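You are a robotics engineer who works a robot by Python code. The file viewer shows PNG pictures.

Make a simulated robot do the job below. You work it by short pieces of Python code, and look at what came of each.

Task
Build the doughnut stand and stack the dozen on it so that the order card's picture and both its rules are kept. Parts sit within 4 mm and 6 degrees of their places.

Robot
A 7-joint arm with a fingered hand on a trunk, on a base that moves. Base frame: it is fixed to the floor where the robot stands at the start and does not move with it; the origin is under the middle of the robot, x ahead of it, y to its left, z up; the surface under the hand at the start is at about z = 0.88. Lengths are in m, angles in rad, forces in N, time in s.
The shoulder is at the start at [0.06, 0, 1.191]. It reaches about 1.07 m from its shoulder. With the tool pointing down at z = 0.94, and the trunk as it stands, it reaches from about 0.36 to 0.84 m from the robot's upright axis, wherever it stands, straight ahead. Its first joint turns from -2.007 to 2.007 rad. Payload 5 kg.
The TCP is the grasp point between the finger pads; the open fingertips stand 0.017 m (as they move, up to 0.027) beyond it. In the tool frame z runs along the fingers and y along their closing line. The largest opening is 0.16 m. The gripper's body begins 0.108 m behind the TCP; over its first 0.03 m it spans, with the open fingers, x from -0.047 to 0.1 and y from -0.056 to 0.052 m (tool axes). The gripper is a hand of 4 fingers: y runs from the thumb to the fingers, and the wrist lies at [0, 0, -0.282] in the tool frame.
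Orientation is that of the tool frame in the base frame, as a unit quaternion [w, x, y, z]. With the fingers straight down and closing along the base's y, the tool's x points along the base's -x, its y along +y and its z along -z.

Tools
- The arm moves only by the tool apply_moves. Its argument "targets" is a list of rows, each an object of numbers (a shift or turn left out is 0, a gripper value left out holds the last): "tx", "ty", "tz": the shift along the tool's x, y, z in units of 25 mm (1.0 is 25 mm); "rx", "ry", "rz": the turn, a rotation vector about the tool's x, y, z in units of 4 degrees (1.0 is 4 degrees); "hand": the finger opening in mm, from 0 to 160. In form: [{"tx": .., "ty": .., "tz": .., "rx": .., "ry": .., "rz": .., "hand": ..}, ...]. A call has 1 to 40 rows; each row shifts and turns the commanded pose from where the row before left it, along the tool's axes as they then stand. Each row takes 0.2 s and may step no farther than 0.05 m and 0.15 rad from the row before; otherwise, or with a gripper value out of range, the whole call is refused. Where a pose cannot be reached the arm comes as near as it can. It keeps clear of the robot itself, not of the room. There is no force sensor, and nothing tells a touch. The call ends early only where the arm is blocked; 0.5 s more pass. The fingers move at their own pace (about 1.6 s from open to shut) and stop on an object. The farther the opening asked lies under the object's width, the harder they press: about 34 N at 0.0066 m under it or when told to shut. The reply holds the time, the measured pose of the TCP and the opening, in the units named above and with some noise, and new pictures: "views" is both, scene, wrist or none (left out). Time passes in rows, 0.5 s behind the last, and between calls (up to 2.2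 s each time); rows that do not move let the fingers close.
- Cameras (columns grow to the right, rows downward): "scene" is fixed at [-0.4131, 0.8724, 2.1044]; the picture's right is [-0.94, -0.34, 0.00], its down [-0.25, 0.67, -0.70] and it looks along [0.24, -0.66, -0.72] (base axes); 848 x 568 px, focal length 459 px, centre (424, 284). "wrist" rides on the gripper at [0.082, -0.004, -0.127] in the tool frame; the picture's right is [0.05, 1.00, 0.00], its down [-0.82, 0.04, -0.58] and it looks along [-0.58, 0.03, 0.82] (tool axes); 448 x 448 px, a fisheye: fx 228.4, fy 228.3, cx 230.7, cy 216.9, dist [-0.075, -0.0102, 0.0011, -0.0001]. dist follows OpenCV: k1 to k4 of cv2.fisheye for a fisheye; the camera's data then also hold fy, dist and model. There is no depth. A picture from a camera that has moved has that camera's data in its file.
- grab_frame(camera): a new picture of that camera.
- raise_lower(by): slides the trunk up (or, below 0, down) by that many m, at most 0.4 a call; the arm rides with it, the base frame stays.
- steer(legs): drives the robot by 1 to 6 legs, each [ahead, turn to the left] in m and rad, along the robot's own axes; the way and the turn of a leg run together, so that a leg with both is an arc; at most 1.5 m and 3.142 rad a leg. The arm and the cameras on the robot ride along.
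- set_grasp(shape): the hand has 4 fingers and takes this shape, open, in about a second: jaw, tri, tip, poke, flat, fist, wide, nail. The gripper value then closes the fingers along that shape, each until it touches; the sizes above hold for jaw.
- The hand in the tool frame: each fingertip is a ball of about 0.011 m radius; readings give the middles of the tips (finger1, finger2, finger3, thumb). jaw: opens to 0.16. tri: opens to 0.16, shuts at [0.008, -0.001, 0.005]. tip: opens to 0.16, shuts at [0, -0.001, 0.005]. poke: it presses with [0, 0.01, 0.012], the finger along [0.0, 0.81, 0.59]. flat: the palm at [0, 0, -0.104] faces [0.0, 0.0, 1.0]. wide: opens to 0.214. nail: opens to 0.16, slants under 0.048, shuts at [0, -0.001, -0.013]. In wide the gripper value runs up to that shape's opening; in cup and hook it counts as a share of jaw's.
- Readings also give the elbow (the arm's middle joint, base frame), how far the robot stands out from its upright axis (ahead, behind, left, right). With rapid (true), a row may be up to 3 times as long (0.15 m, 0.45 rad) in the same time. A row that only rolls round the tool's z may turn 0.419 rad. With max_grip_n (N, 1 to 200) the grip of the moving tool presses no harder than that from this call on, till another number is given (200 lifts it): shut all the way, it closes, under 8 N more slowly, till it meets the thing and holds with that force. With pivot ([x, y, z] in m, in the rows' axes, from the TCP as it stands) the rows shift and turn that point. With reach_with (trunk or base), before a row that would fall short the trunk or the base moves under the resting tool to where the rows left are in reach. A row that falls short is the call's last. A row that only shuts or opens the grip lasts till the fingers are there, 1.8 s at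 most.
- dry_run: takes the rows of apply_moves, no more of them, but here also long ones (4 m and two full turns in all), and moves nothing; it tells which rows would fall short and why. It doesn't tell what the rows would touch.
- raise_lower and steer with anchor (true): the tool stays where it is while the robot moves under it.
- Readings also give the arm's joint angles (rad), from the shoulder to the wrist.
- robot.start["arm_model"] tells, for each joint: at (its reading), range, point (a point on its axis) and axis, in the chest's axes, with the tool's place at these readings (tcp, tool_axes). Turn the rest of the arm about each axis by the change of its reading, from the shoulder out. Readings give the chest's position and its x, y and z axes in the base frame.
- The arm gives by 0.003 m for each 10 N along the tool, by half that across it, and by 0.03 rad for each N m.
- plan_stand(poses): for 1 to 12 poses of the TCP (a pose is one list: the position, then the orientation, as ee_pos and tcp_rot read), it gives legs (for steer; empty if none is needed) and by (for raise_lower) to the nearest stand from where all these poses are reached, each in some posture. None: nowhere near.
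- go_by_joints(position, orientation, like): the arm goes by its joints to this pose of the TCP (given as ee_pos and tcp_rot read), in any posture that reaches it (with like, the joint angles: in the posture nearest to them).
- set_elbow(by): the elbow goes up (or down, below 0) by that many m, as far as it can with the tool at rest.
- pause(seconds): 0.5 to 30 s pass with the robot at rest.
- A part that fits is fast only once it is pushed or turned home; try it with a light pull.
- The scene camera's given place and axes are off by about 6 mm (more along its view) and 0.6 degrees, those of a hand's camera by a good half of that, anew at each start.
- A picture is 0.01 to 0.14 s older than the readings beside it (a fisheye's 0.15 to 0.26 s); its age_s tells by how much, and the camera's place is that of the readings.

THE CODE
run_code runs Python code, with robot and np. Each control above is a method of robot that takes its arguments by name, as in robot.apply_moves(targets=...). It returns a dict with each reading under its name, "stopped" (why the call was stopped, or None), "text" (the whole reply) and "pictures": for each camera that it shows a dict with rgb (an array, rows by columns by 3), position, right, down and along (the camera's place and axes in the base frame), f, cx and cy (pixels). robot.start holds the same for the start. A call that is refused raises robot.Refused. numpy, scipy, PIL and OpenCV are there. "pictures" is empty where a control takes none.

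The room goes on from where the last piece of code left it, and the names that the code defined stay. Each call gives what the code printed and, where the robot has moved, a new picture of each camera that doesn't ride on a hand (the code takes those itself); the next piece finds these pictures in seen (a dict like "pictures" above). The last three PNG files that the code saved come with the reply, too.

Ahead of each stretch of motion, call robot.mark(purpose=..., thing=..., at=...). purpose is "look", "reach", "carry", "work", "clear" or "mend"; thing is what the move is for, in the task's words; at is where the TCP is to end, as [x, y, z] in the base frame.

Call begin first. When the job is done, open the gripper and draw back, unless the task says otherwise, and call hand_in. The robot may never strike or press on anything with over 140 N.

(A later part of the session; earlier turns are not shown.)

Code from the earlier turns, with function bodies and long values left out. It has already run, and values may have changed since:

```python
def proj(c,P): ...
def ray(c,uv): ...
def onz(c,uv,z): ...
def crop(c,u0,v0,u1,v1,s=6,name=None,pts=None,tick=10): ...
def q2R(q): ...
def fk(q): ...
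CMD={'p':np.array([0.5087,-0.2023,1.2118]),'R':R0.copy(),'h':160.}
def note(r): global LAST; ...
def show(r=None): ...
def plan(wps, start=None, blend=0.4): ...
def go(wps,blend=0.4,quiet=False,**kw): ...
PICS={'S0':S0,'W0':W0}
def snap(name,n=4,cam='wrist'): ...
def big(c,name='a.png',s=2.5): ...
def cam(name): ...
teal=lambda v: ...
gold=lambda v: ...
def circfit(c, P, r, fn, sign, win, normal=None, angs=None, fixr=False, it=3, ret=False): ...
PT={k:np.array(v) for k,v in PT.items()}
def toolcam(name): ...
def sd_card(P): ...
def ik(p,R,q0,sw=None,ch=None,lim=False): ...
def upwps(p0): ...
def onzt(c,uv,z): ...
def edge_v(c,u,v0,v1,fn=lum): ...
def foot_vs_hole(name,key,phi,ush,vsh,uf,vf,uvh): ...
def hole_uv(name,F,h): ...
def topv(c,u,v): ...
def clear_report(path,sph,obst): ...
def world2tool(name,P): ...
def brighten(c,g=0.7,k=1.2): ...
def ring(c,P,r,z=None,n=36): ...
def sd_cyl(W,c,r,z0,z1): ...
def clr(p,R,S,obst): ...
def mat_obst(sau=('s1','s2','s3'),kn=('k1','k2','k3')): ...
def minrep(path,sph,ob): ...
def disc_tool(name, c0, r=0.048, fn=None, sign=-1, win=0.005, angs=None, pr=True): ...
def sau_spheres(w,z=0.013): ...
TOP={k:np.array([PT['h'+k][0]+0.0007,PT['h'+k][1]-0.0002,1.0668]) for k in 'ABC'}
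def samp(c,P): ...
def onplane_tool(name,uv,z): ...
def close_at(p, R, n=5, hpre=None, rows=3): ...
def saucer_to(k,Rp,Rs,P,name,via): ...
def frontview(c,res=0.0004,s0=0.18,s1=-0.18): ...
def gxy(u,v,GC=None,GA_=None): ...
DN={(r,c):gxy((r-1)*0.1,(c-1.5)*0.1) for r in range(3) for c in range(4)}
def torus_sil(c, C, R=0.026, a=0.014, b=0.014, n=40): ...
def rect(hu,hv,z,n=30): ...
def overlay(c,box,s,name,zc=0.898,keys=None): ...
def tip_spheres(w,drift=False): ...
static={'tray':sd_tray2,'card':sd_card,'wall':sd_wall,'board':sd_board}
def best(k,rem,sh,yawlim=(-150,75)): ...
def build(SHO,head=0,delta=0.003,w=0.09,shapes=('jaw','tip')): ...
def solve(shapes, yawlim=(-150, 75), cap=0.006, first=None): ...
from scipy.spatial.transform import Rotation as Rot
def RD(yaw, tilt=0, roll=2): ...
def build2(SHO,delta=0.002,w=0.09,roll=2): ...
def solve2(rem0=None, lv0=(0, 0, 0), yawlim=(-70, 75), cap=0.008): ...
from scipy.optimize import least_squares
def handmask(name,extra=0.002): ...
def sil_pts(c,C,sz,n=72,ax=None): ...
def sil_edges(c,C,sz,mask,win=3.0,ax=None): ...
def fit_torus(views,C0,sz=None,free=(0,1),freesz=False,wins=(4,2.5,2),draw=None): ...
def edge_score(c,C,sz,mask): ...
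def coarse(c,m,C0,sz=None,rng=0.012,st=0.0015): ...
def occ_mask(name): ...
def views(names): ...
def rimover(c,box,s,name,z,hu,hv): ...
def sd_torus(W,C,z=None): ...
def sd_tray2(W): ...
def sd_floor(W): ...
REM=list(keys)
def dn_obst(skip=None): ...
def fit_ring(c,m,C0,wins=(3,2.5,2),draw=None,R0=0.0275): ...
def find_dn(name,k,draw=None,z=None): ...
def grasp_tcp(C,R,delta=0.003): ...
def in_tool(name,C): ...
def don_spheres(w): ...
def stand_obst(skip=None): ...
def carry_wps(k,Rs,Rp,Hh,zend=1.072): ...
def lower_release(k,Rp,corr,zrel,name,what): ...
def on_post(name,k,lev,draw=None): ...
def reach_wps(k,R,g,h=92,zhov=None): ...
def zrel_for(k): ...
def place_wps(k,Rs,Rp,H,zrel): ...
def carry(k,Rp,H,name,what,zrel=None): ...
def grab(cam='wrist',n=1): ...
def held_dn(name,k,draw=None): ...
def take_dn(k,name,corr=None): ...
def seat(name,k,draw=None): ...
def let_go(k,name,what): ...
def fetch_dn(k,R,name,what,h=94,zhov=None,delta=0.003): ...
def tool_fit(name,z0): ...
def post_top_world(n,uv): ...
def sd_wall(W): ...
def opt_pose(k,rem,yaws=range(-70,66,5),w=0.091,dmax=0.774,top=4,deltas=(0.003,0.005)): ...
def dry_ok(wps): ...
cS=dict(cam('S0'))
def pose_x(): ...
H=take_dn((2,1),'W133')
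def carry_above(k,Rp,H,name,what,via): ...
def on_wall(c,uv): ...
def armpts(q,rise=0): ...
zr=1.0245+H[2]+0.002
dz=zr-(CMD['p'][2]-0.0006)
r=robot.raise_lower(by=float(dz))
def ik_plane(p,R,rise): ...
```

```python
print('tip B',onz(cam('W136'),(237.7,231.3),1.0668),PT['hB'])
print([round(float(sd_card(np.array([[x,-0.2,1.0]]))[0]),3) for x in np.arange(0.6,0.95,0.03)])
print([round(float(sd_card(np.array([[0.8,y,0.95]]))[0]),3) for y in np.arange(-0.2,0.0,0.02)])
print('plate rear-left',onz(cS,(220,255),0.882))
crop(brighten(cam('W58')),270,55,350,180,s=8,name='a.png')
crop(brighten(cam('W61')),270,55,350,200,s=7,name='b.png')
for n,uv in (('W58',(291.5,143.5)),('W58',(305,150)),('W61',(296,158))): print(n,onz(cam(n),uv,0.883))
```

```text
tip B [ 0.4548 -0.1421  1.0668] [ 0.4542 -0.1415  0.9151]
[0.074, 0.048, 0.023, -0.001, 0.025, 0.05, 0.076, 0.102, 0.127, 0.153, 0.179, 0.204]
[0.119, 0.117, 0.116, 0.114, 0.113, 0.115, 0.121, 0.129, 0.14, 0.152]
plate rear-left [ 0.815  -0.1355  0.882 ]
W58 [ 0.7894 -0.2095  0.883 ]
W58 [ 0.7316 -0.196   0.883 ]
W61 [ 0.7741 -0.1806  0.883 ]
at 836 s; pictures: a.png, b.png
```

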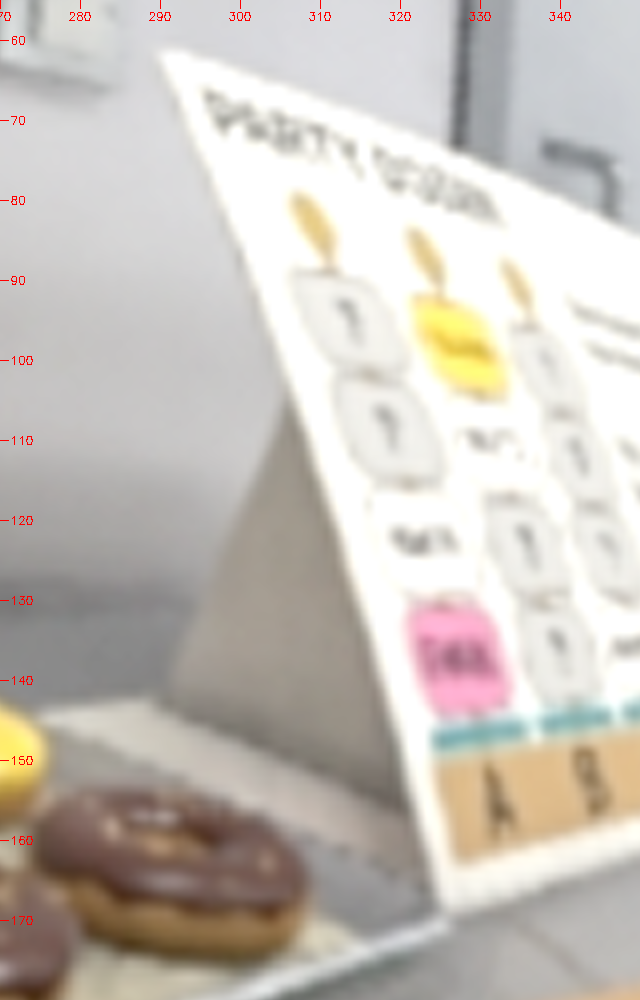

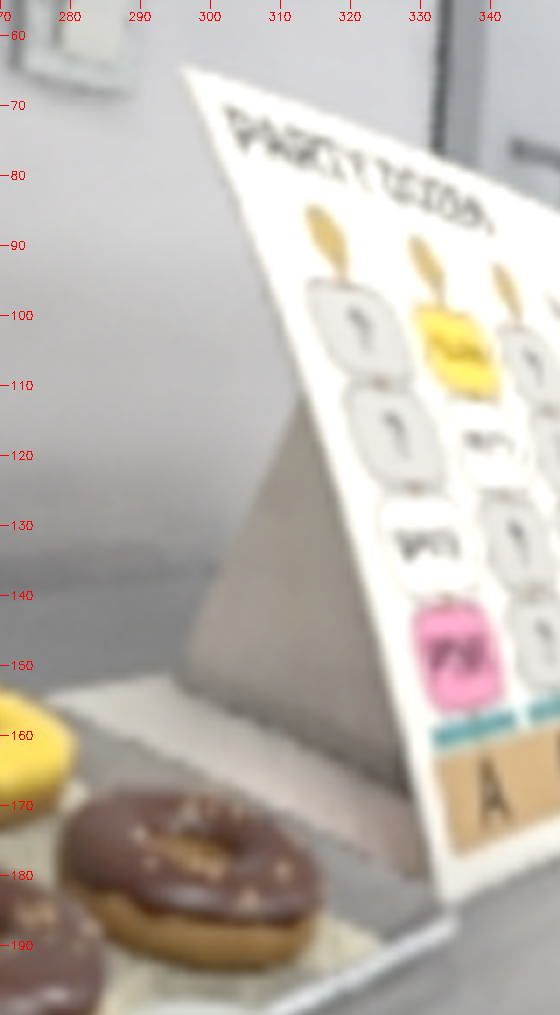

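```python
_tip_spheres0=tip_spheres
def tip_spheres(w,drift=False):
    S=_tip_spheres0(w,drift)
    keep_=~((np.abs(S[:,0]-0.088)<1e-6)&(np.abs(S[:,1])>0.03))
    return np.vstack([[[0.09,0,-0.138,0.03],[0.06,0,-0.145,0.02]],S[keep_]])
def sd_brace(W):
    d=np.stack([np.abs(W[:,1]+0.22)-0.012,np.maximum(0.62-W[:,0],W[:,0]-0.81),W[:,2]-1.05],1)
    return np.linalg.norm(np.maximum(d,0),axis=1)+np.minimum(d.max(1),0)
static['brace']=sd_brace
DN[2,0]=np.array([0.8720,-0.0422]); DN[1,0]=np.array([0.7715,-0.034])
def opt_pose2(k,rem,yaws,tilts,w=0.088,top=5,deltas=(0.003,0.005)):
    S,Sd=tip_spheres(w),tip_spheres(0.078,True)[-20:]
    ob=dict(static); ob['floor']=lambda W:sd_floor(W)+0.005
    for j in rem:
        if j!=k: ob['d%d%d'%j]=(lambda W,j=j: sd_torus(W,DN[j]))
    out=[]
    for yaw in yaws:
        for roll in (0,2,4):
            for delta in deltas:
                for tilt in tilts:
                    R=RD(yaw,tilt,roll); p=grasp_tcp(DN[k],R,delta)
                    a=clr(p,R,S,ob); a.update({kk+'*':v+0.003 for kk,v in clr(p,R,Sd,ob).items()})
                    a.update({kk+'^':v-0.004 for kk,v in clr(p+[0,0,0.04],R,S,{'card':sd_card,'wall':sd_wall}).items()})
                    a['card']-=0.004; a['wall']-=0.003
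                    s=sorted(a,key=a.get)[:3]; out.append((round(a[s[0]]*1000,1),yaw,tilt,roll,delta,[(q,round(a[q]*1000,1)) for q in s]))
    out.sort(key=lambda t:-(min(t[0],7)-0.03*abs(t[2])-300*(t[4]-0.003)-0.1*abs(t[3]-2)))
    for o in out[:top]: print('  ',o)
print('20'); opt_pose2((2,0),REM,range(26,51,3),(0,3,6,9))
print('10'); opt_pose2((1,0),[(0,0)],range(-80,-30,5),(0,-5,-10))
print('00'); opt_pose2((0,0),[],list(range(-65,-30,4))+list(range(30,56,4)),(0,-5,-10),top=8)
```

```text
20
   (4.1, 38, 0, 0, 0.005, [('tray', 4.1), ('d10*', 7.9), ('wall^', 8.2)])
   (4.1, 38, 3, 0, 0.005, [('tray', 4.1), ('d10*', 7.3), ('floor', 11.2)])
   (4.1, 38, 6, 0, 0.005, [('tray', 4.1), ('d10*', 6.9), ('floor', 11.2)])
   (4.1, 38, 9, 0, 0.005, [('tray', 4.1), ('d10*', 6.6), ('card^', 8.6)])
   (3.1, 38, 0, 0, 0.003, [('tray', 3.1), ('d10*', 7.4), ('wall^', 8.2)])
10
   (7.6, -60, 0, 2, 0.003, [('d00', 7.6), ('floor', 7.7), ('tray', 11.9)])
   (7.7, -55, 0, 2, 0.003, [('floor', 7.7), ('tray', 8.4), ('d00', 12.5)])
   (7.7, -60, -5, 2, 0.003, [('floor', 7.7), ('d00', 7.9), ('tray', 12.0)])
   (7.7, -55, -5, 2, 0.003, [('floor', 7.7), ('tray', 8.5), ('d00', 12.6)])
   (8.1, -60, 0, 0, 0.003, [('d00', 8.1), ('floor', 9.2), ('tray', 12.9)])
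00
   (6.1, -53, 0, 0, 0.005, [('tray', 6.1), ('floor', 11.2), ('floor*', 19.2)])
   (6.1, -53, -5, 0, 0.005, [('tray', 6.1), ('floor', 11.2), ('floor*', 16.6)])
   (6.2, -53, -10, 0, 0.005, [('tray', 6.2), ('floor', 11.2), ('floor*', 13.9)])
   (5.6, 42, 0, 2, 0.005, [('tray*', 5.6), ('tray', 5.8), ('floor', 9.7)])
   (5.1, -53, 0, 0, 0.003, [('tray', 5.1), ('floor', 9.2), ('floor*', 17.2)])
   (5.1, -53, -5, 0, 0.003, [('tray', 5.1), ('floor', 9.2), ('floor*', 14.6)])
   (5.2, -53, -10, 0, 0.003, [('tray', 5.2), ('floor', 9.2), ('floor*', 11.9)])
   (5.5, -49, 0, 0, 0.005, [('tray', 5.5), ('floor', 11.2), ('floor*', 19.2)])
at 836 s; pictures: none, as the robot has not moved
```

```python
robot.mark(purpose='clear',thing='yellow doughnut on post B',at=(CMD['p']+[0,0,0.162]).tolist())
z0=LAST['chest position'][2]
r=robot.raise_lower(by=0.162); note(r); CMD['p']=CMD['p']+[0,0,0.162]; show(r)
Rd=RD(38,3,0); g=grasp_tcp(DN[2,0],Rd,0.004)
hov=np.r_[g[:2],0.937]
wps=[dict(p=np.array([0.53,-0.06,1.165]),R=RD(27,0,2),h=90,v=0.15),
     dict(p=np.array([0.66,0.04,1.08]),R=RD(32,2,1),h=90,v=0.2),
     dict(p=np.array([0.81,0.05,0.985]),R=Rd,h=88,v=0.22),
     dict(p=np.array([0.862,0.005,0.948]),R=Rd,h=88,v=0.15),
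     dict(p=hov,R=Rd,h=88,v=0.09),dict(p=hov,R=Rd,h=88,t=0.4)]
ob=dn_obst(); ob.update(stand_obst())
minrep(plan(wps),tip_spheres,ob)
ok=dry_ok(wps)
```

```text
t 838.3 stopped None pos [ 0.4565 -0.1406  1.1975] err mm [ 0.9  0.1 -0.5] rot mrad [ 4.3 -0.9  0.2] w 0.092
  q [1.517, -0.084, 1.054, 2.241, -0.192, 1.141, -2.869] elbow [0.1625, 0.0151, 1.6775] chest [0.068, 0.0002, 1.2885]
  tips [[0.0296, 0.1238, -0.0154], [0.0003, 0.0558, 0.007], [-0.0307, 0.1191, -0.01], [0.0006, -0.0587, 0.0043]]
22 rows; {'wall': (17, 19), 'd20': (18, 17), 'card': (24, 19), 'tray': (26, 19), 'd10': (35, 19), 'floor': (38, 19), 'brace': (78, 19)}
every row is in reach
fingertips at the last pose, as now bent (base frame): [[0.772, 0.037, 0.951], [0.839, 0.002, 0.93], [0.823, 0.07, 0.949], [0.909, -0.088, 0.933]]
at 838 s; pictures: scene
```

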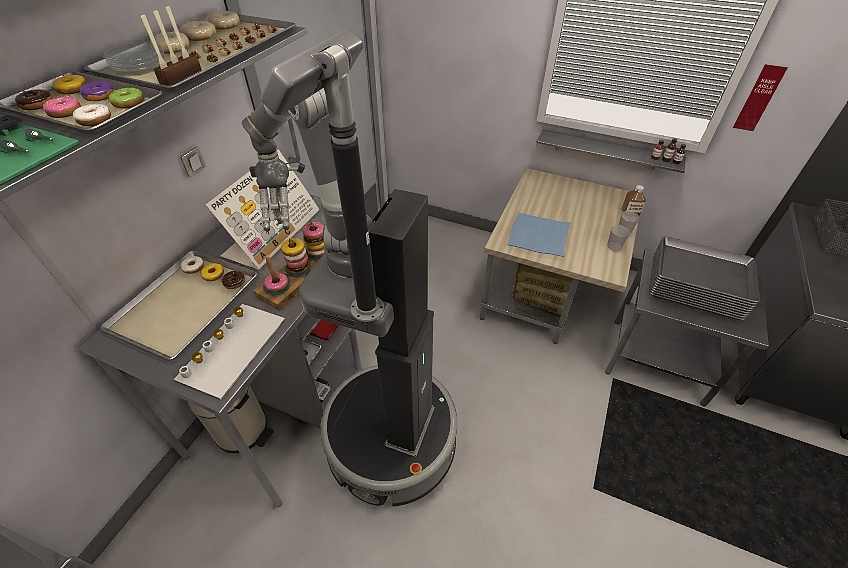

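```python
robot.mark(purpose='reach',thing='white doughnut',at=g.tolist())
r=go(wps[:3])
q=np.array(LAST['joint angles'])
if abs(q[0])<0.8 and q[1]>0.7 and q[6]>-2.9 and dry_ok(wps[3:]):
    go(wps[3:]); snap('W137',n=4); big(PICS['W137'],'b.png',2)
    C=find_dn('W137',(2,0)); c=cam('W137')
    crop(brighten(c,0.8,1.05),130,90,350,290,s=5,name='a.png',pts=[proj(c,np.array(p)) for p in rect(0.163,0.216,0.897,80)]+[proj(c,np.array(p)) for p in rect(0.15,0.203,0.8815,60)]+list(proj(c,sil_pts(c,C,[0.0278,0.0135,0.0138],n=36)[0])))
```

```text
t 842.2 stopped None pos [0.8115 0.0503 0.9851] err mm [1.5 0.3 0.1] rot mrad [ 6.8  1.8 -2.5] w 0.0877
  q [0.339, 1.089, 0.7, 1.272, -1.019, 1.15, -2.096] elbow [0.4722, -0.094, 1.4411] chest [0.0681, -0.0001, 1.2907]
  tips [[0.0305, 0.1221, -0.0125], [-0.0005, 0.0543, 0.0056], [-0.0302, 0.1247, -0.015], [0.0, -0.0563, 0.0043]]
every row is in reach
fingertips at the last pose, as now bent (base frame): [[0.774, 0.036, 0.948], [0.84, 0.001, 0.931], [0.819, 0.075, 0.954], [0.907, -0.086, 0.933]]
t 844.3 stopped None pos [ 0.873  -0.0419  0.9373] err mm [1.2 0.5 0.3] rot mrad [ 6.8  1.8 -2.5] w 0.0878
  q [0.333, 1.309, 0.644, 0.878, -1.016, 1.272, -2.4] elbow [0.4965, -0.1041, 1.3597] chest [0.068, -0.0001, 1.2907]
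  tips [[0.0305, 0.1221, -0.0125], [-0.0005, 0.0543, 0.0056], [-0.0302, 0.1247, -0.015], [0.0, -0.0563, 0.0043]]
doughnut (2, 0) [ 0.8719 -0.0386  0.8957] vs map mm [-0.1  3.6] R 0.0281 res 0.44 71
at 844 s; pictures: scene, b.png, a.png
```

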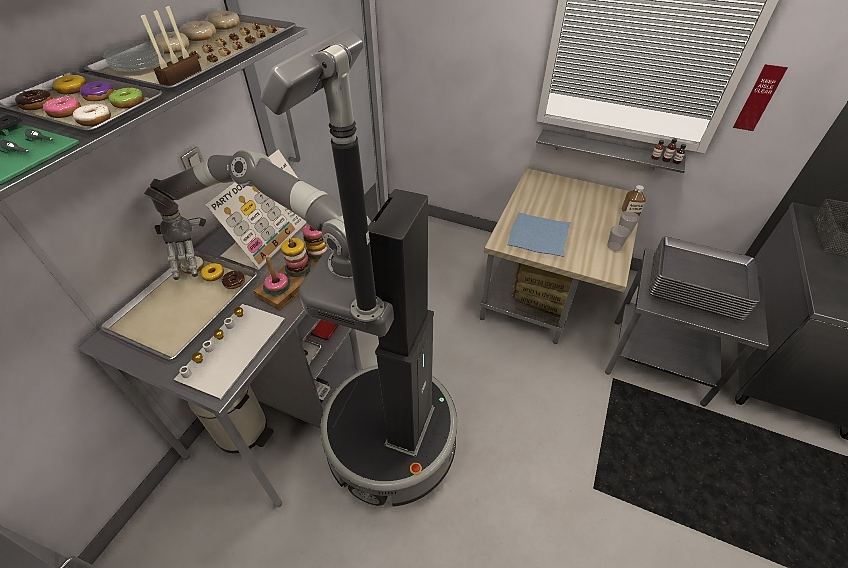

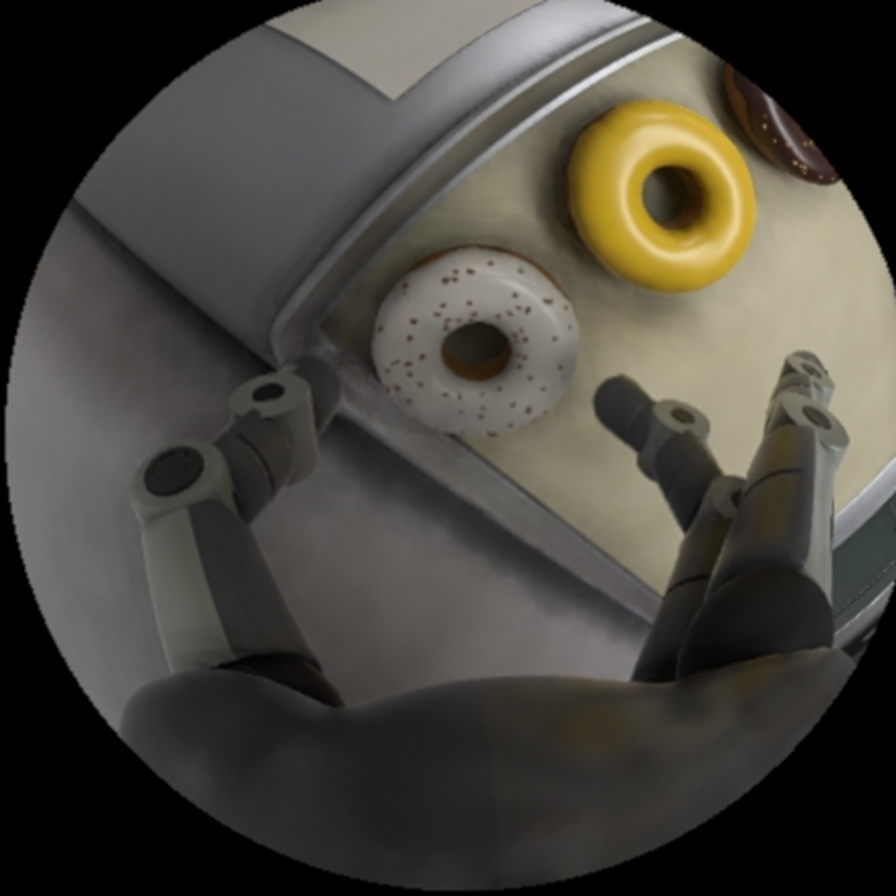

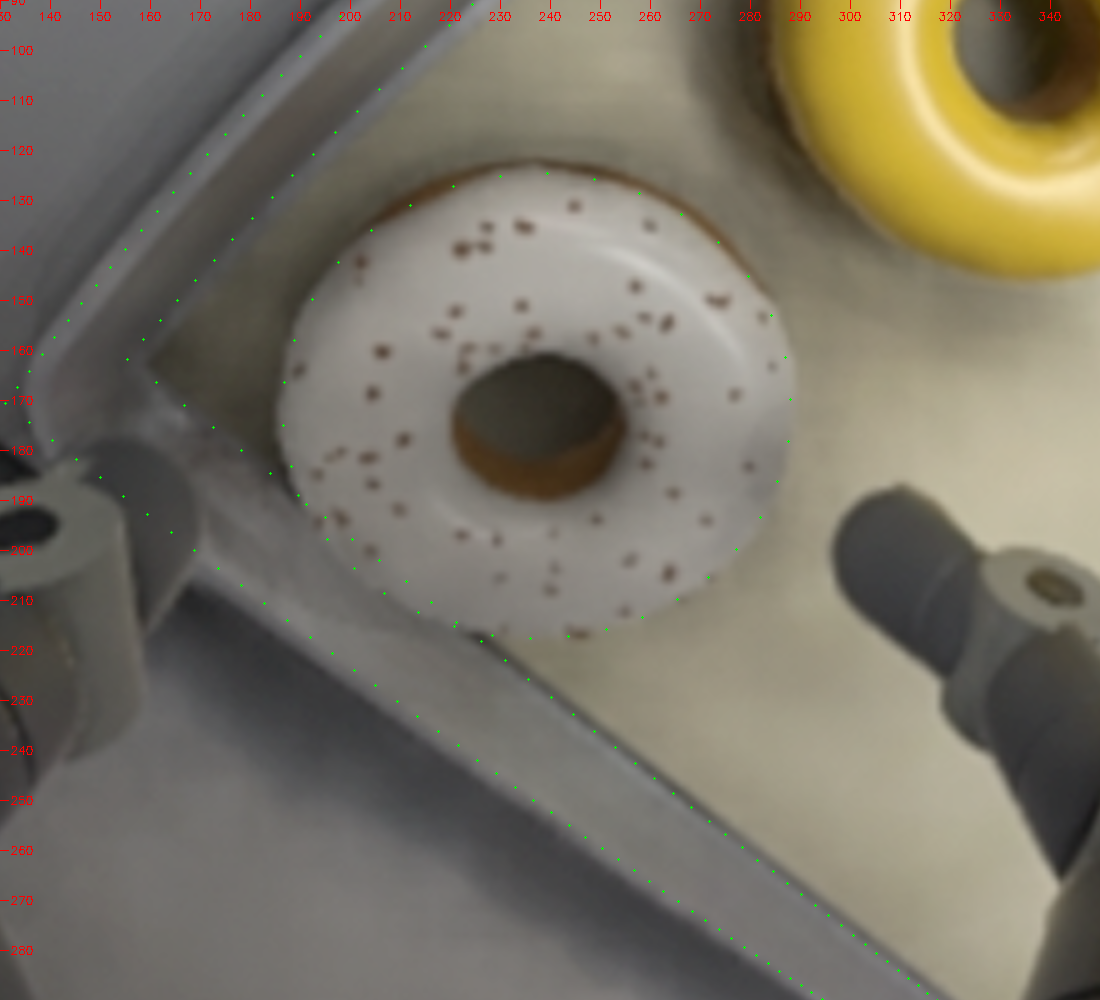

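```python
import inspect
DN[2,0]=np.array([0.8705,-0.0398])
g=grasp_tcp(DN[2,0],Rd,0.004); print(g)
wps=[dict(p=g+[0,0,0.012],R=Rd,h=88,v=0.06),dict(p=g,R=Rd,h=88,v=0.04),dict(p=g,R=Rd,h=88,t=0.3)]
ob=dn_obst(); 
minrep(plan(wps),tip_spheres,ob)
print(clr(g,Rd,tip_spheres(0.088),ob))
dry_ok(wps)
```

```text
[ 0.8703 -0.04    0.9047]
7 rows; {'d20': (4, 5), 'tray': (5, 5), 'floor': (5, 5), 'wall': (17, 0), 'd10': (23, 5), 'card': (25, 0), 'd00': (68, 5)}
{'tray': 0.00503735456761779, 'card': 0.03806174076947026, 'wall': 0.01882044035767484, 'board': 0.2111438145432925, 'k1': 0.20956409123369174, 'k2': 0.25612852657410107, 'k3': 0.32599934731769675, 'cup1': 0.22977622204774126, 'cup2': 0.2909216398911312, 'cup3': 0.3711893382543361, 'pA': 0.2825813694278691, 'pB': 0.30467625340687887, 'pC': 0.3561067617374759, 'brace': 0.07825876787889538, 'floor': 0.005201370465245613, 'd00': 0.06846980064648946, 'd10': 0.022609272234519372, 'd20': 0.0037581798967819824}
every row is in reach
fingertips at the last pose, as now bent (base frame): [[0.772, 0.038, 0.916], [0.838, 0.004, 0.899], [0.817, 0.077, 0.922], [0.906, -0.083, 0.9]]
at 844 s; pictures: scene
```

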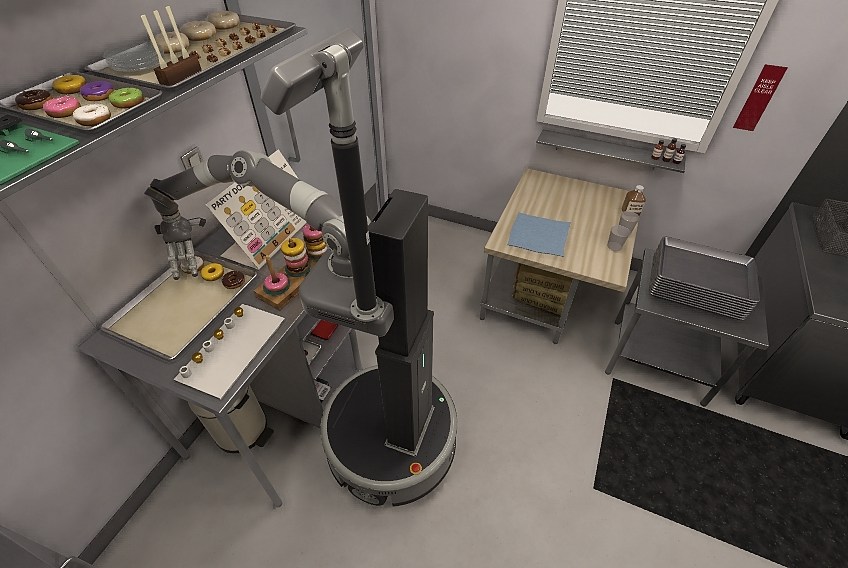

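```python
robot.mark(purpose='reach',thing='white doughnut',at=g.tolist())
go(wps); snap('W138',n=3); big(PICS['W138'],'b.png',2)
H=held_dn('W138',(2,0))
```

```text
t 846.0 stopped None pos [ 0.8719 -0.0401  0.9051] err mm [ 1.6 -0.1  0.4] rot mrad [ 6.8  1.8 -2.5] w 0.0878
  q [0.323, 1.358, 0.634, 0.862, -1.012, 1.229, -2.381] elbow [0.5015, -0.1012, 1.3406] chest [0.0682, -0.0001, 1.2907]
  tips [[0.0305, 0.1221, -0.0125], [-0.0005, 0.0543, 0.0056], [-0.0302, 0.1247, -0.015], [0.0, -0.0563, 0.0043]]
in hand [ 0.3 -0.3  9.4] res 0.47 38
at 846 s; pictures: scene, b.png
```

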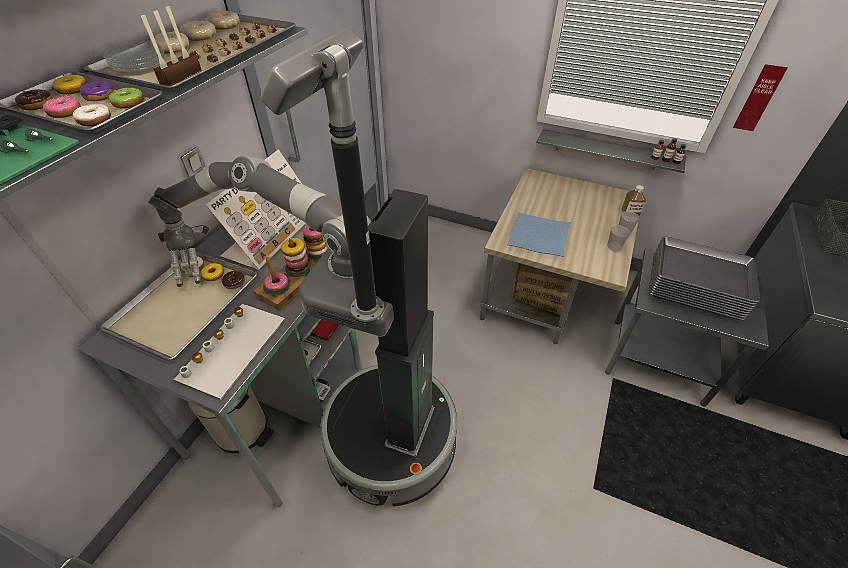

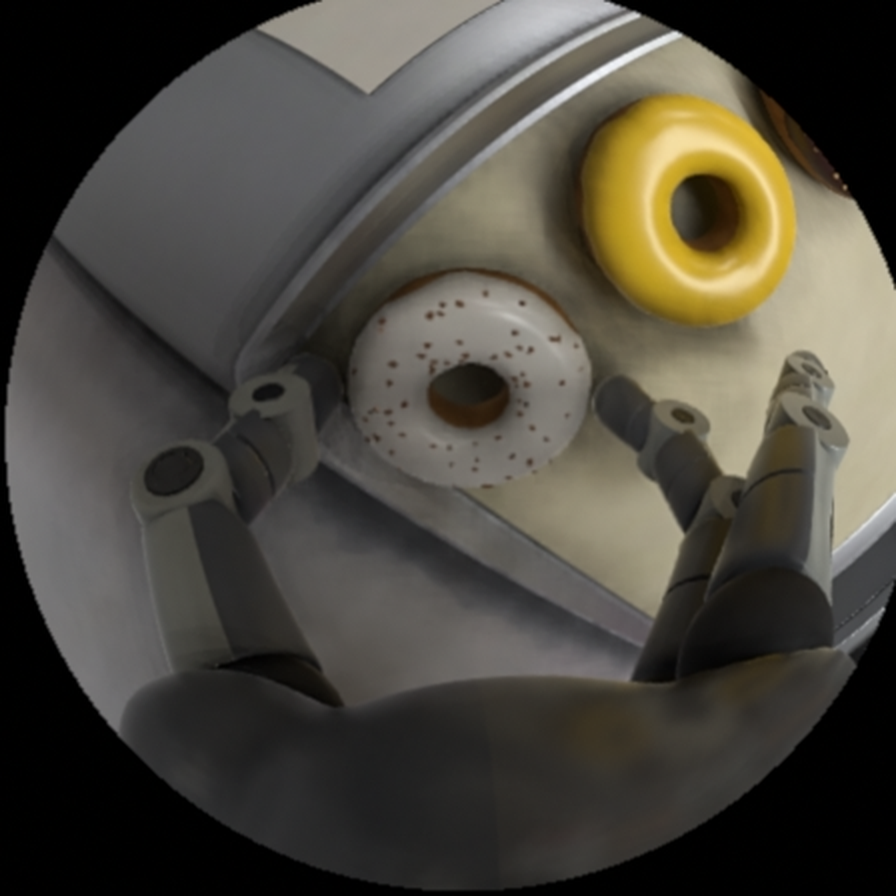

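```python
close_at(CMD['p']+[0,0,-0.0015],Rd,5,rows=4)
snap('W139',n=3); H=held_dn('W139',(2,0)); REM.remove((2,0)); big(PICS['W139'],'b.png',2)
Rp=RD(30,3,0)
via=[dict(p=np.array([0.862,0.005,0.948]),R=Rd,h=0,v=0.14),dict(p=np.array([0.81,0.05,0.985]),R=Rd,h=0,v=0.2),dict(p=np.array([0.66,0.04,1.08]),R=RD(33,3,0),h=0,v=0.22),dict(p=np.array([0.55,0.0,1.112]),R=Rp,h=0,v=0.18)]
wps=carry_above('A',Rp,H,'W140','white doughnut',via)
dry_ok(wps)
print(ik_plane(wps[-1]['p'],Rp,0.1))
```

```text
t 848.2 stopped None pos [ 0.8732 -0.0397  0.9026] err mm [ 2.9  0.3 -0.6] rot mrad [ 6.8  1.8 -2.5] w 0.0755
  q [0.321, 1.361, 0.632, 0.859, -1.012, 1.227, -2.382] elbow [0.4987, -0.1005, 1.3389] chest [0.0682, -0.0001, 1.2907]
  tips [[0.0304, 0.103, 0.0007], [0.0004, 0.0485, 0.006], [-0.0304, 0.1015, 0.0016], [-0.0002, -0.0507, 0.0043]]
in hand [ 0.6 -0.3  6.9] res 0.46 33
21 rows; {'d10': (7, 0), 'tray': (10, 0), 'pA': (13, 19), 'wall': (19, 0), 'card': (27, 2), 'stB': (53, 19), 'pB': (65, 19)}
every row is in reach
fingertips at the last pose, as now bent (base frame): [[0.405, 0.039, 1.097], [0.458, 0.007, 1.093], [0.458, 0.068, 1.098], [0.508, -0.079, 1.094]]
(array([ 0.124 ,  0.0993, -0.    ,  2.4041, -0.1225,  0.6931, -2.443 ]), np.float64(1.5543122344752192e-13))
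at 848 s; pictures: scene, b.png
```

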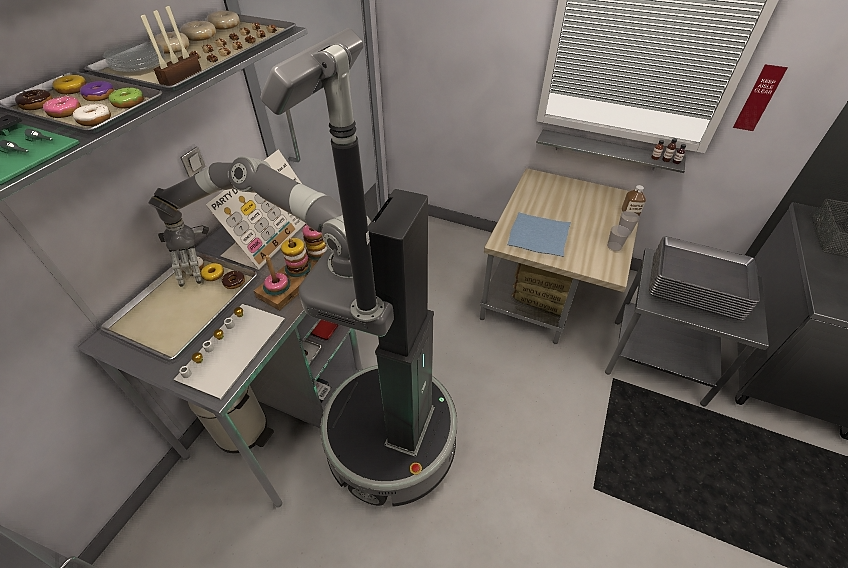

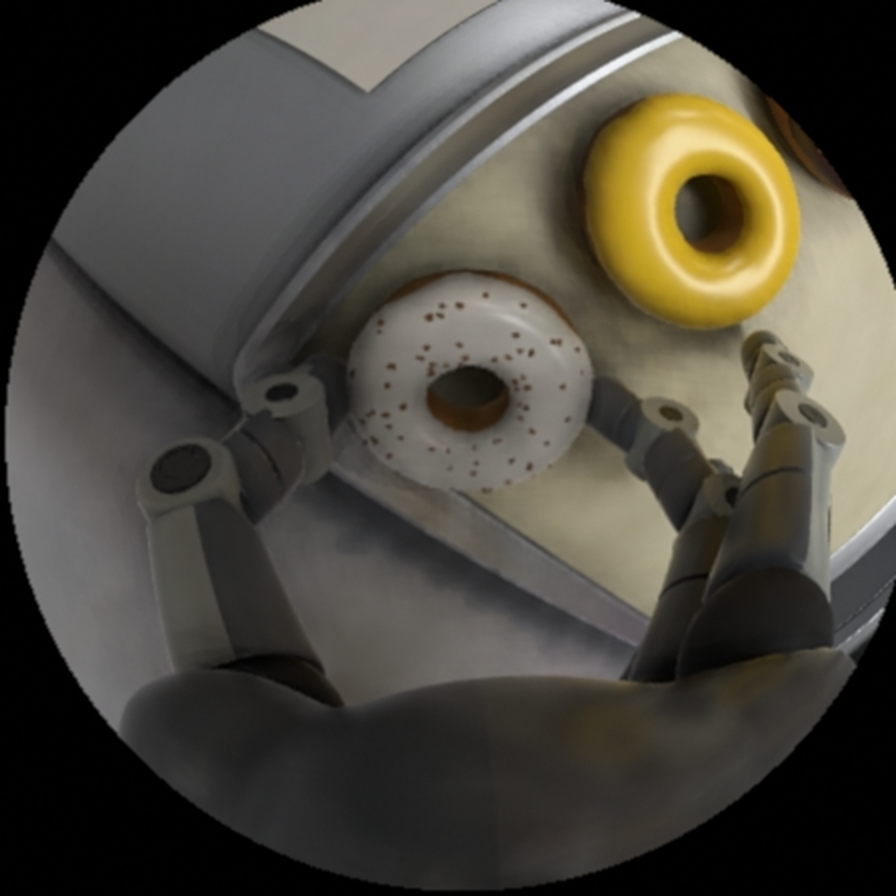

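```python
robot.mark(purpose='carry',thing='white doughnut',at=[float(TOP['A'][0]),float(TOP['A'][1]),0.976])
go(wps); snap('W140',n=3); big(PICS['W140'],'b.png',2)
crop(brighten(PICS['W140'],0.8,1.05),130,105,350,345,s=4,name='a.png')
```

```text
t 852.5 stopped None pos [ 0.4812 -0.0358  1.1002] err mm [-0.  -0.6  1.2] rot mrad [5.5 4.1 2.9] w 0.0753
  q [1.25, 0.253, 1.196, 2.4, -0.536, 0.738, -2.082] elbow [0.1978, -0.0932, 1.662] chest [0.0681, -0.0004, 1.291]
  tips [[0.0304, 0.1008, 0.0014], [0.0004, 0.0485, 0.006], [-0.0305, 0.0999, 0.0025], [-0.0001, -0.0499, 0.004]]
at 853 s; pictures: scene, b.png, a.png
```

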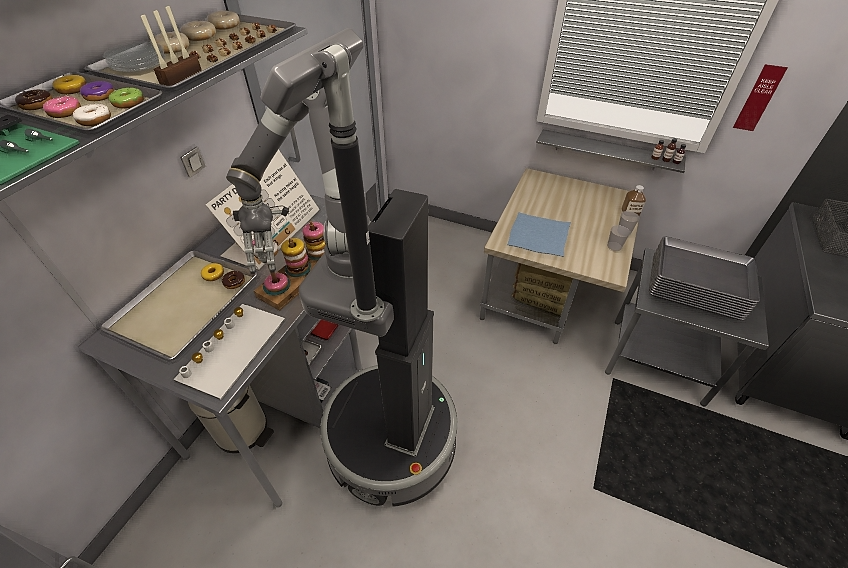

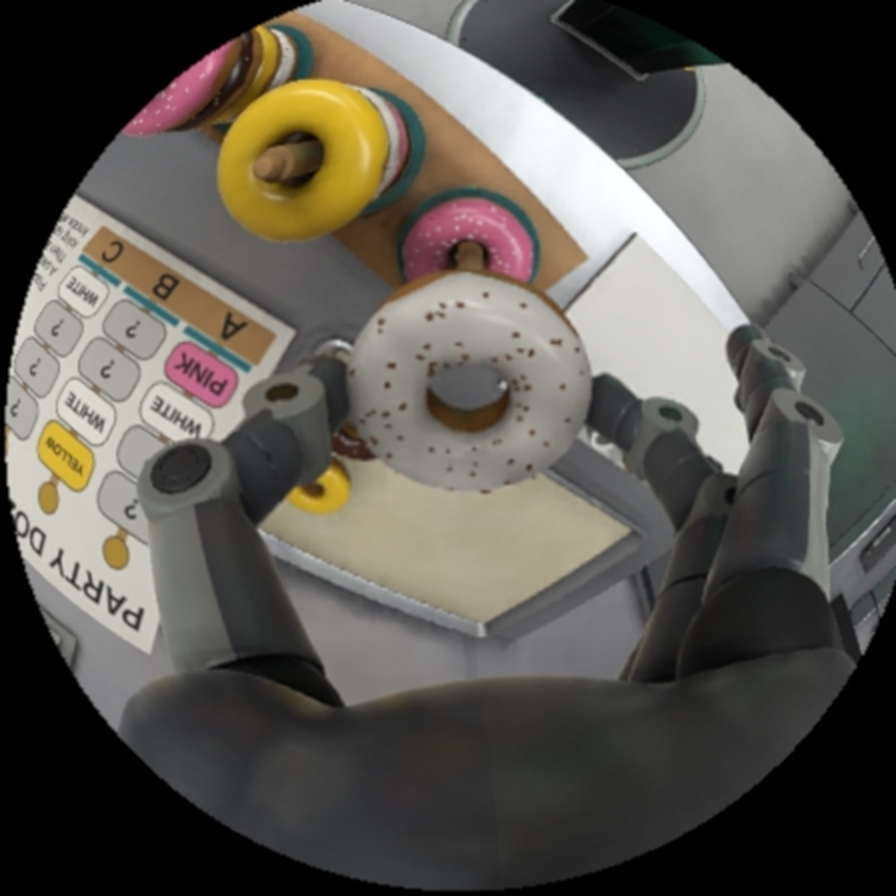

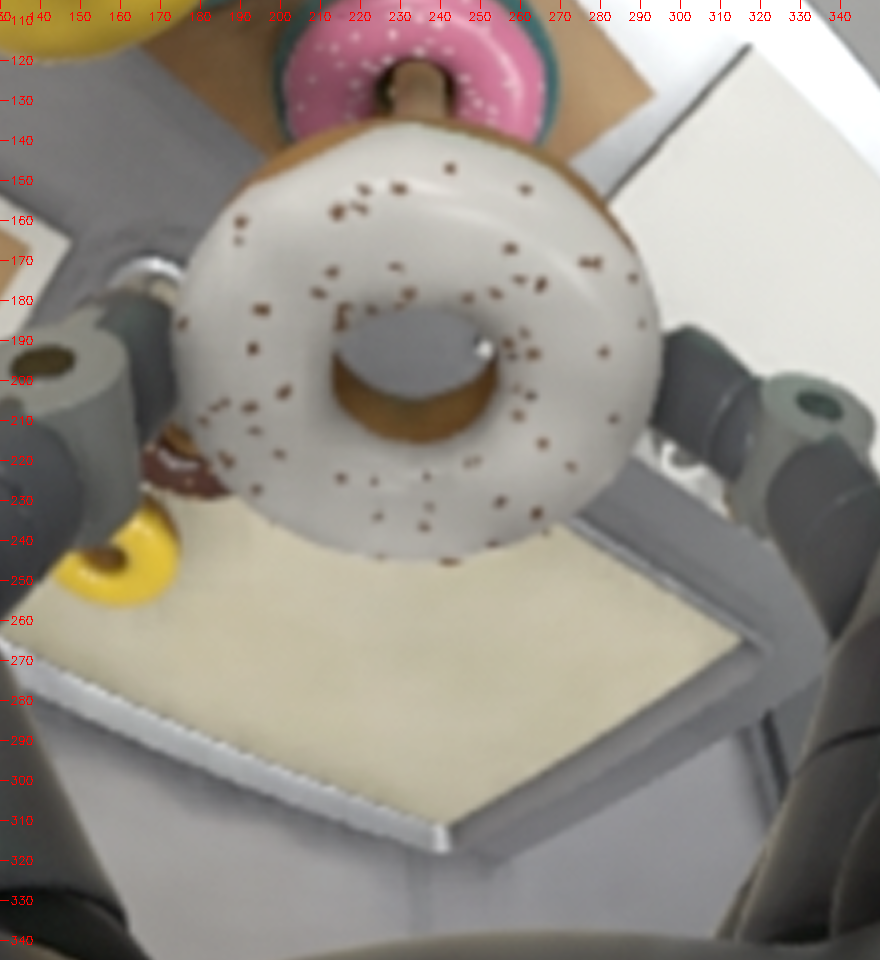

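```python
def descend_wps(k,Rp,H,zrel):
    top=CMD['p'].copy()
    f=(zrel-0.008-0.903)/(1.0668-0.903)
    axis=PT['h'+k][:2]+np.array([0.0004,0.0002])
    tgt=axis+(TOP[k][:2]-axis)*f
    end=np.r_[tgt-(Rp@H)[:2],zrel]
    w=[dict(p=np.r_[top[:2],1.058],R=Rp,h=0,v=0.07)]
    if zrel<1.04: w+=[dict(p=end+[0,0,0.012],R=Rp,h=0,v=0.11)]
    w+=[dict(p=end,R=Rp,h=0,v=0.04),dict(p=end,R=Rp,h=0,t=0.2)]
    return w
zrel=0.967+H[2]+0.002
wps=descend_wps('A',Rp,H,zrel); print(wps[-1]['p'])
ob=dn_obst(); ob.update(stand_obst('A')); ob.pop('floor')
minrep(plan(wps),don_spheres,ob)
if dry_ok(wps):
    go(wps); snap('W141',n=3); crop(brighten(PICS['W141'],0.8,1.05),130,105,350,345,s=4,name='a.png')
```

```text
[ 0.4799 -0.0343  0.9759]
11 rows; {'pA': (2, 2), 'stB': (15, 9), 'sauA': (28, 9), 'pB': (34, 9), 'board': (39, 9), 'sauB': (41, 9), 'k1': (94, 9)}
every row is in reach
fingertips at the last pose, as now bent (base frame): [[0.405, 0.039, 0.973], [0.457, 0.008, 0.97], [0.457, 0.068, 0.975], [0.506, -0.077, 0.971]]
t 854.8 stopped None pos [ 0.4824 -0.0333  0.9763] err mm [2.5 1.  0.4] rot mrad [5.5 4.1 2.9] w 0.0752
  q [0.724, 0.532, 0.641, 2.429, -0.983, 0.414, -1.522] elbow [0.3116, -0.1275, 1.6066] chest [0.0682, -0.0002, 1.291]
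  tips [[0.0304, 0.1008, 0.0014], [0.0004, 0.0485, 0.006], [-0.0305, 0.0999, 0.0025], [-0.0001, -0.0499, 0.004]]
at 855 s; pictures: scene, a.png
```

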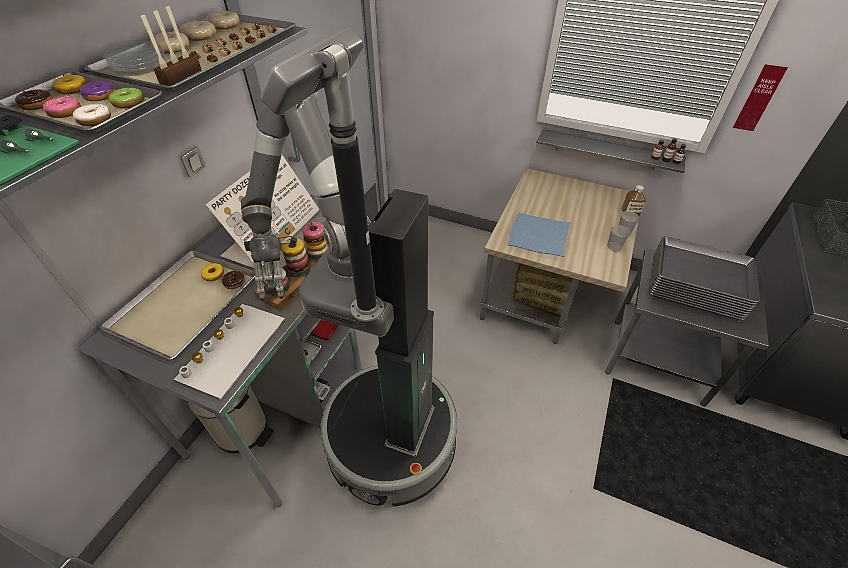

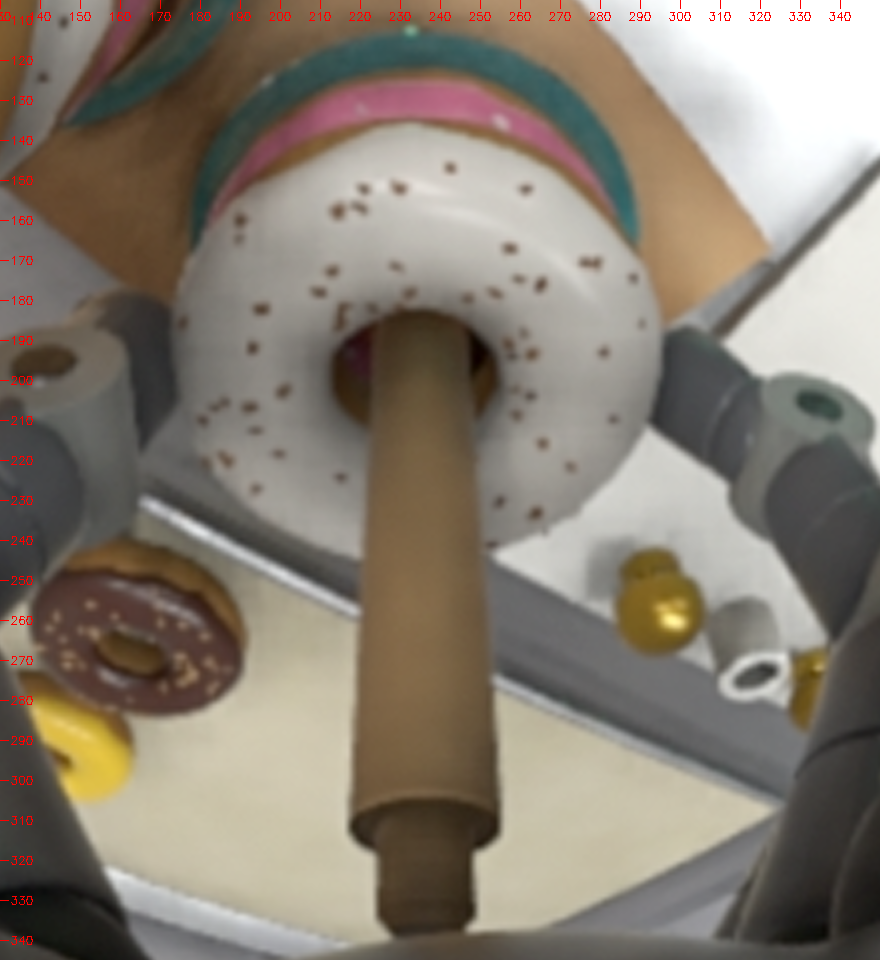

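```python
c=cam('W141')
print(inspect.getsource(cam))
Hw=np.array(c['read']['ee_pos'])+q2R(c['read']['tcp_rot'])@H if 'read' in c else None
print(Hw)
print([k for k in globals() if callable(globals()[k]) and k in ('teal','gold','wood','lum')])
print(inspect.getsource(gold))
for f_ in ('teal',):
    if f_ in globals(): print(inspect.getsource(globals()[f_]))
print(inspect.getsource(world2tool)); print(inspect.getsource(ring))
```

```text
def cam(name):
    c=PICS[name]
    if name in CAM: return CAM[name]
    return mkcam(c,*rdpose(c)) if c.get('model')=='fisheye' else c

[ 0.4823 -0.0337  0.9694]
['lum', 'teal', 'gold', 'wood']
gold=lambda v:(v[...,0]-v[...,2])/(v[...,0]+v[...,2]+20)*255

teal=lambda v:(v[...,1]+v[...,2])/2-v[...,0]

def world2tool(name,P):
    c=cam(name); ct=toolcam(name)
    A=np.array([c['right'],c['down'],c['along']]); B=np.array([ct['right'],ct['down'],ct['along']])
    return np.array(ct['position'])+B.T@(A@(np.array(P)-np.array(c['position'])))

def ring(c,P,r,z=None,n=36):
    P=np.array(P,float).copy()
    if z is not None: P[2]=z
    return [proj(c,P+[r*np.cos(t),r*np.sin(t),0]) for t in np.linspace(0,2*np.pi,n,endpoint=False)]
at 855 s; pictures: none, as the robot has not moved
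```

```python
c=cam('W141')
Hc=np.array([0.0001,-0.0003,0.0069])
# doughnut centre through this camera
ct=toolcam('W141'); A_=np.array([c['right'],c['down'],c['along']]); B_=np.array([ct['right'],ct['down'],ct['along']])
Dw=np.array(c['position'])+A_.T@(B_@(Hc-np.array(ct['position']))); print('doughnut',Dw)
for z in (0.923,0.925,0.927):
    P,r,e=circfit(c,[*PT['hA'][:2],z],0.047,teal,-1,0.006,angs=np.arange(130,300,4))
    print(z,P,r,e)
img=brighten(PICS['W141'],0.8,1.05)
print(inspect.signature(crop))
pts=ring(c,[*PT['hA'][:2],0.925],0.0475)+ring(c,[*TOP['A'][:2],1.0548],0.008,n=16)
crop(img,130,105,350,345,s=4,name='a.png',pts=pts) if 'pts' in inspect.signature(crop).parameters else None
```

```text
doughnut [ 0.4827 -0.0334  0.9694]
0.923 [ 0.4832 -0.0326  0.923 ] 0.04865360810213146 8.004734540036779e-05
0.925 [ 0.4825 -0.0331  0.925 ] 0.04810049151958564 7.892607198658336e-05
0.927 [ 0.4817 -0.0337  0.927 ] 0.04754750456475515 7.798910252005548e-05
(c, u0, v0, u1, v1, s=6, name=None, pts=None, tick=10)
at 855 s; pictures: a.png
```

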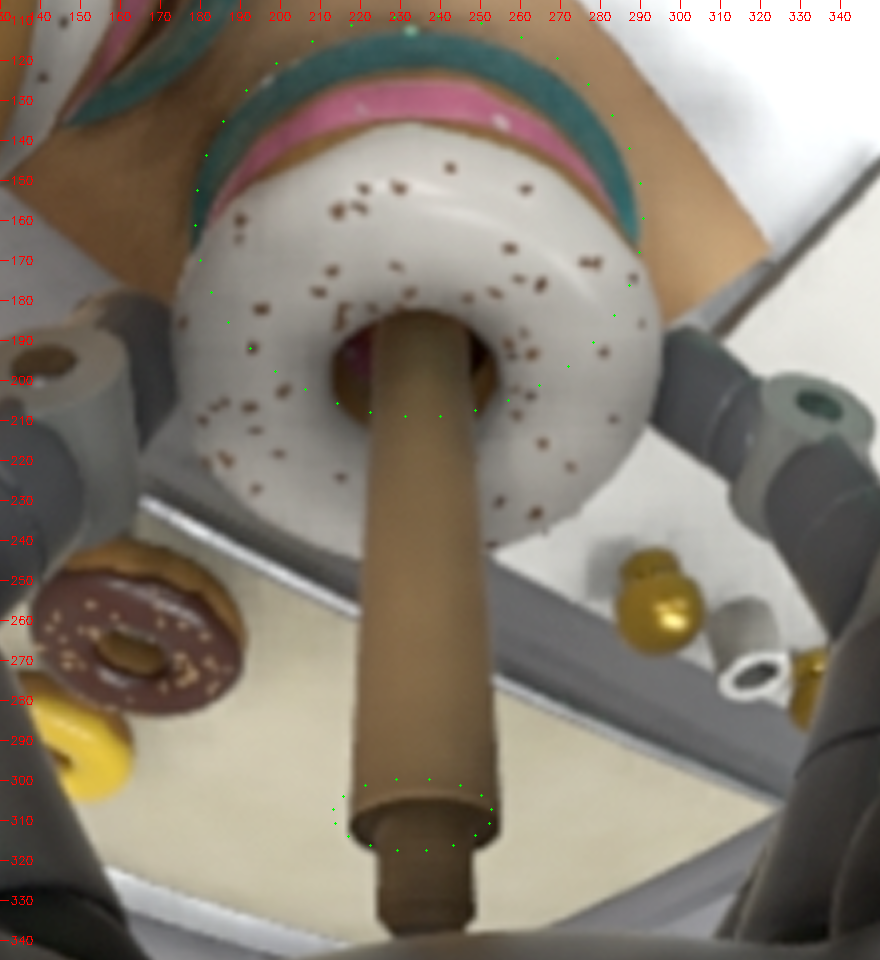

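```python
let_go('A','W142','white doughnut')
Ry=RD(-57,-8,1); g=grasp_tcp(DN[1,0],Ry,0.003)
print(clr(g,Ry,tip_spheres(0.092),dn_obst()))
print(clr(g,Ry,tip_spheres(0.078,True),dn_obst((1,0))))
print(ik_plane(g,Ry,0.1)); print(ik_plane(np.array([0.48,-0.035,1.1]),Ry,0.1)); print(ik_plane(np.array([0.48,-0.035,1.005]),Ry,0.1))
```

```text
on post A level 2 z 0.9681 expected 0.9663 off axis mm [4.6 1.3] [5.5 1.3] res 0.47 54
{'tray': 0.009262880268978653, 'card': 0.03823058678582396, 'wall': 0.05184324075487236, 'board': 0.16660269158112698, 'k1': 0.20447370165479226, 'k2': 0.25500267982634284, 'k3': 0.32585150958561904, 'cup1': 0.22529816829806407, 'cup2': 0.28843351902176717, 'cup3': 0.36999515952761053, 'pA': 0.2159041112164275, 'pB': 0.24299589861782628, 'pC': 0.3067549385623447, 'brace': 0.09328537510952506, 'floor': 0.0036753875348243363, 'd00': 0.010264191619944994, 'd10': 0.005755904720311306}
{'tray': 0.012996552381542372, 'card': 0.03823058678582396, 'wall': 0.05184324075487236, 'board': 0.1675646466659409, 'k1': 0.20447370165479226, 'k2': 0.25500267982634284, 'k3': 0.32585150958561904, 'cup1': 0.22529816829806407, 'cup2': 0.28843351902176717, 'cup3': 0.36999515952761053, 'pA': 0.21648753439301704, 'pB': 0.24375880608040107, 'pC': 0.3075640717618546, 'brace': 0.09328537510952506, 'floor': 0.003796365460547079, 'd00': 0.012828876627203016}
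(array([ 0.1054,  1.0908,  0.    ,  1.2736, -0.1092,  1.0021, -1.0559]), np.float64(1.1546319456101628e-13))
(array([ 0.1881,  0.1713,  0.    ,  2.3128, -0.0628,  0.8718, -1.1188]), np.float64(1.662558979376172e-13))
(array([ 0.1881,  0.4047, -0.    ,  2.3418,  0.0954,  0.5695, -1.1263]), np.float64(1.0698386621044165e-11))
at 856 s; pictures: scene, c.png
```

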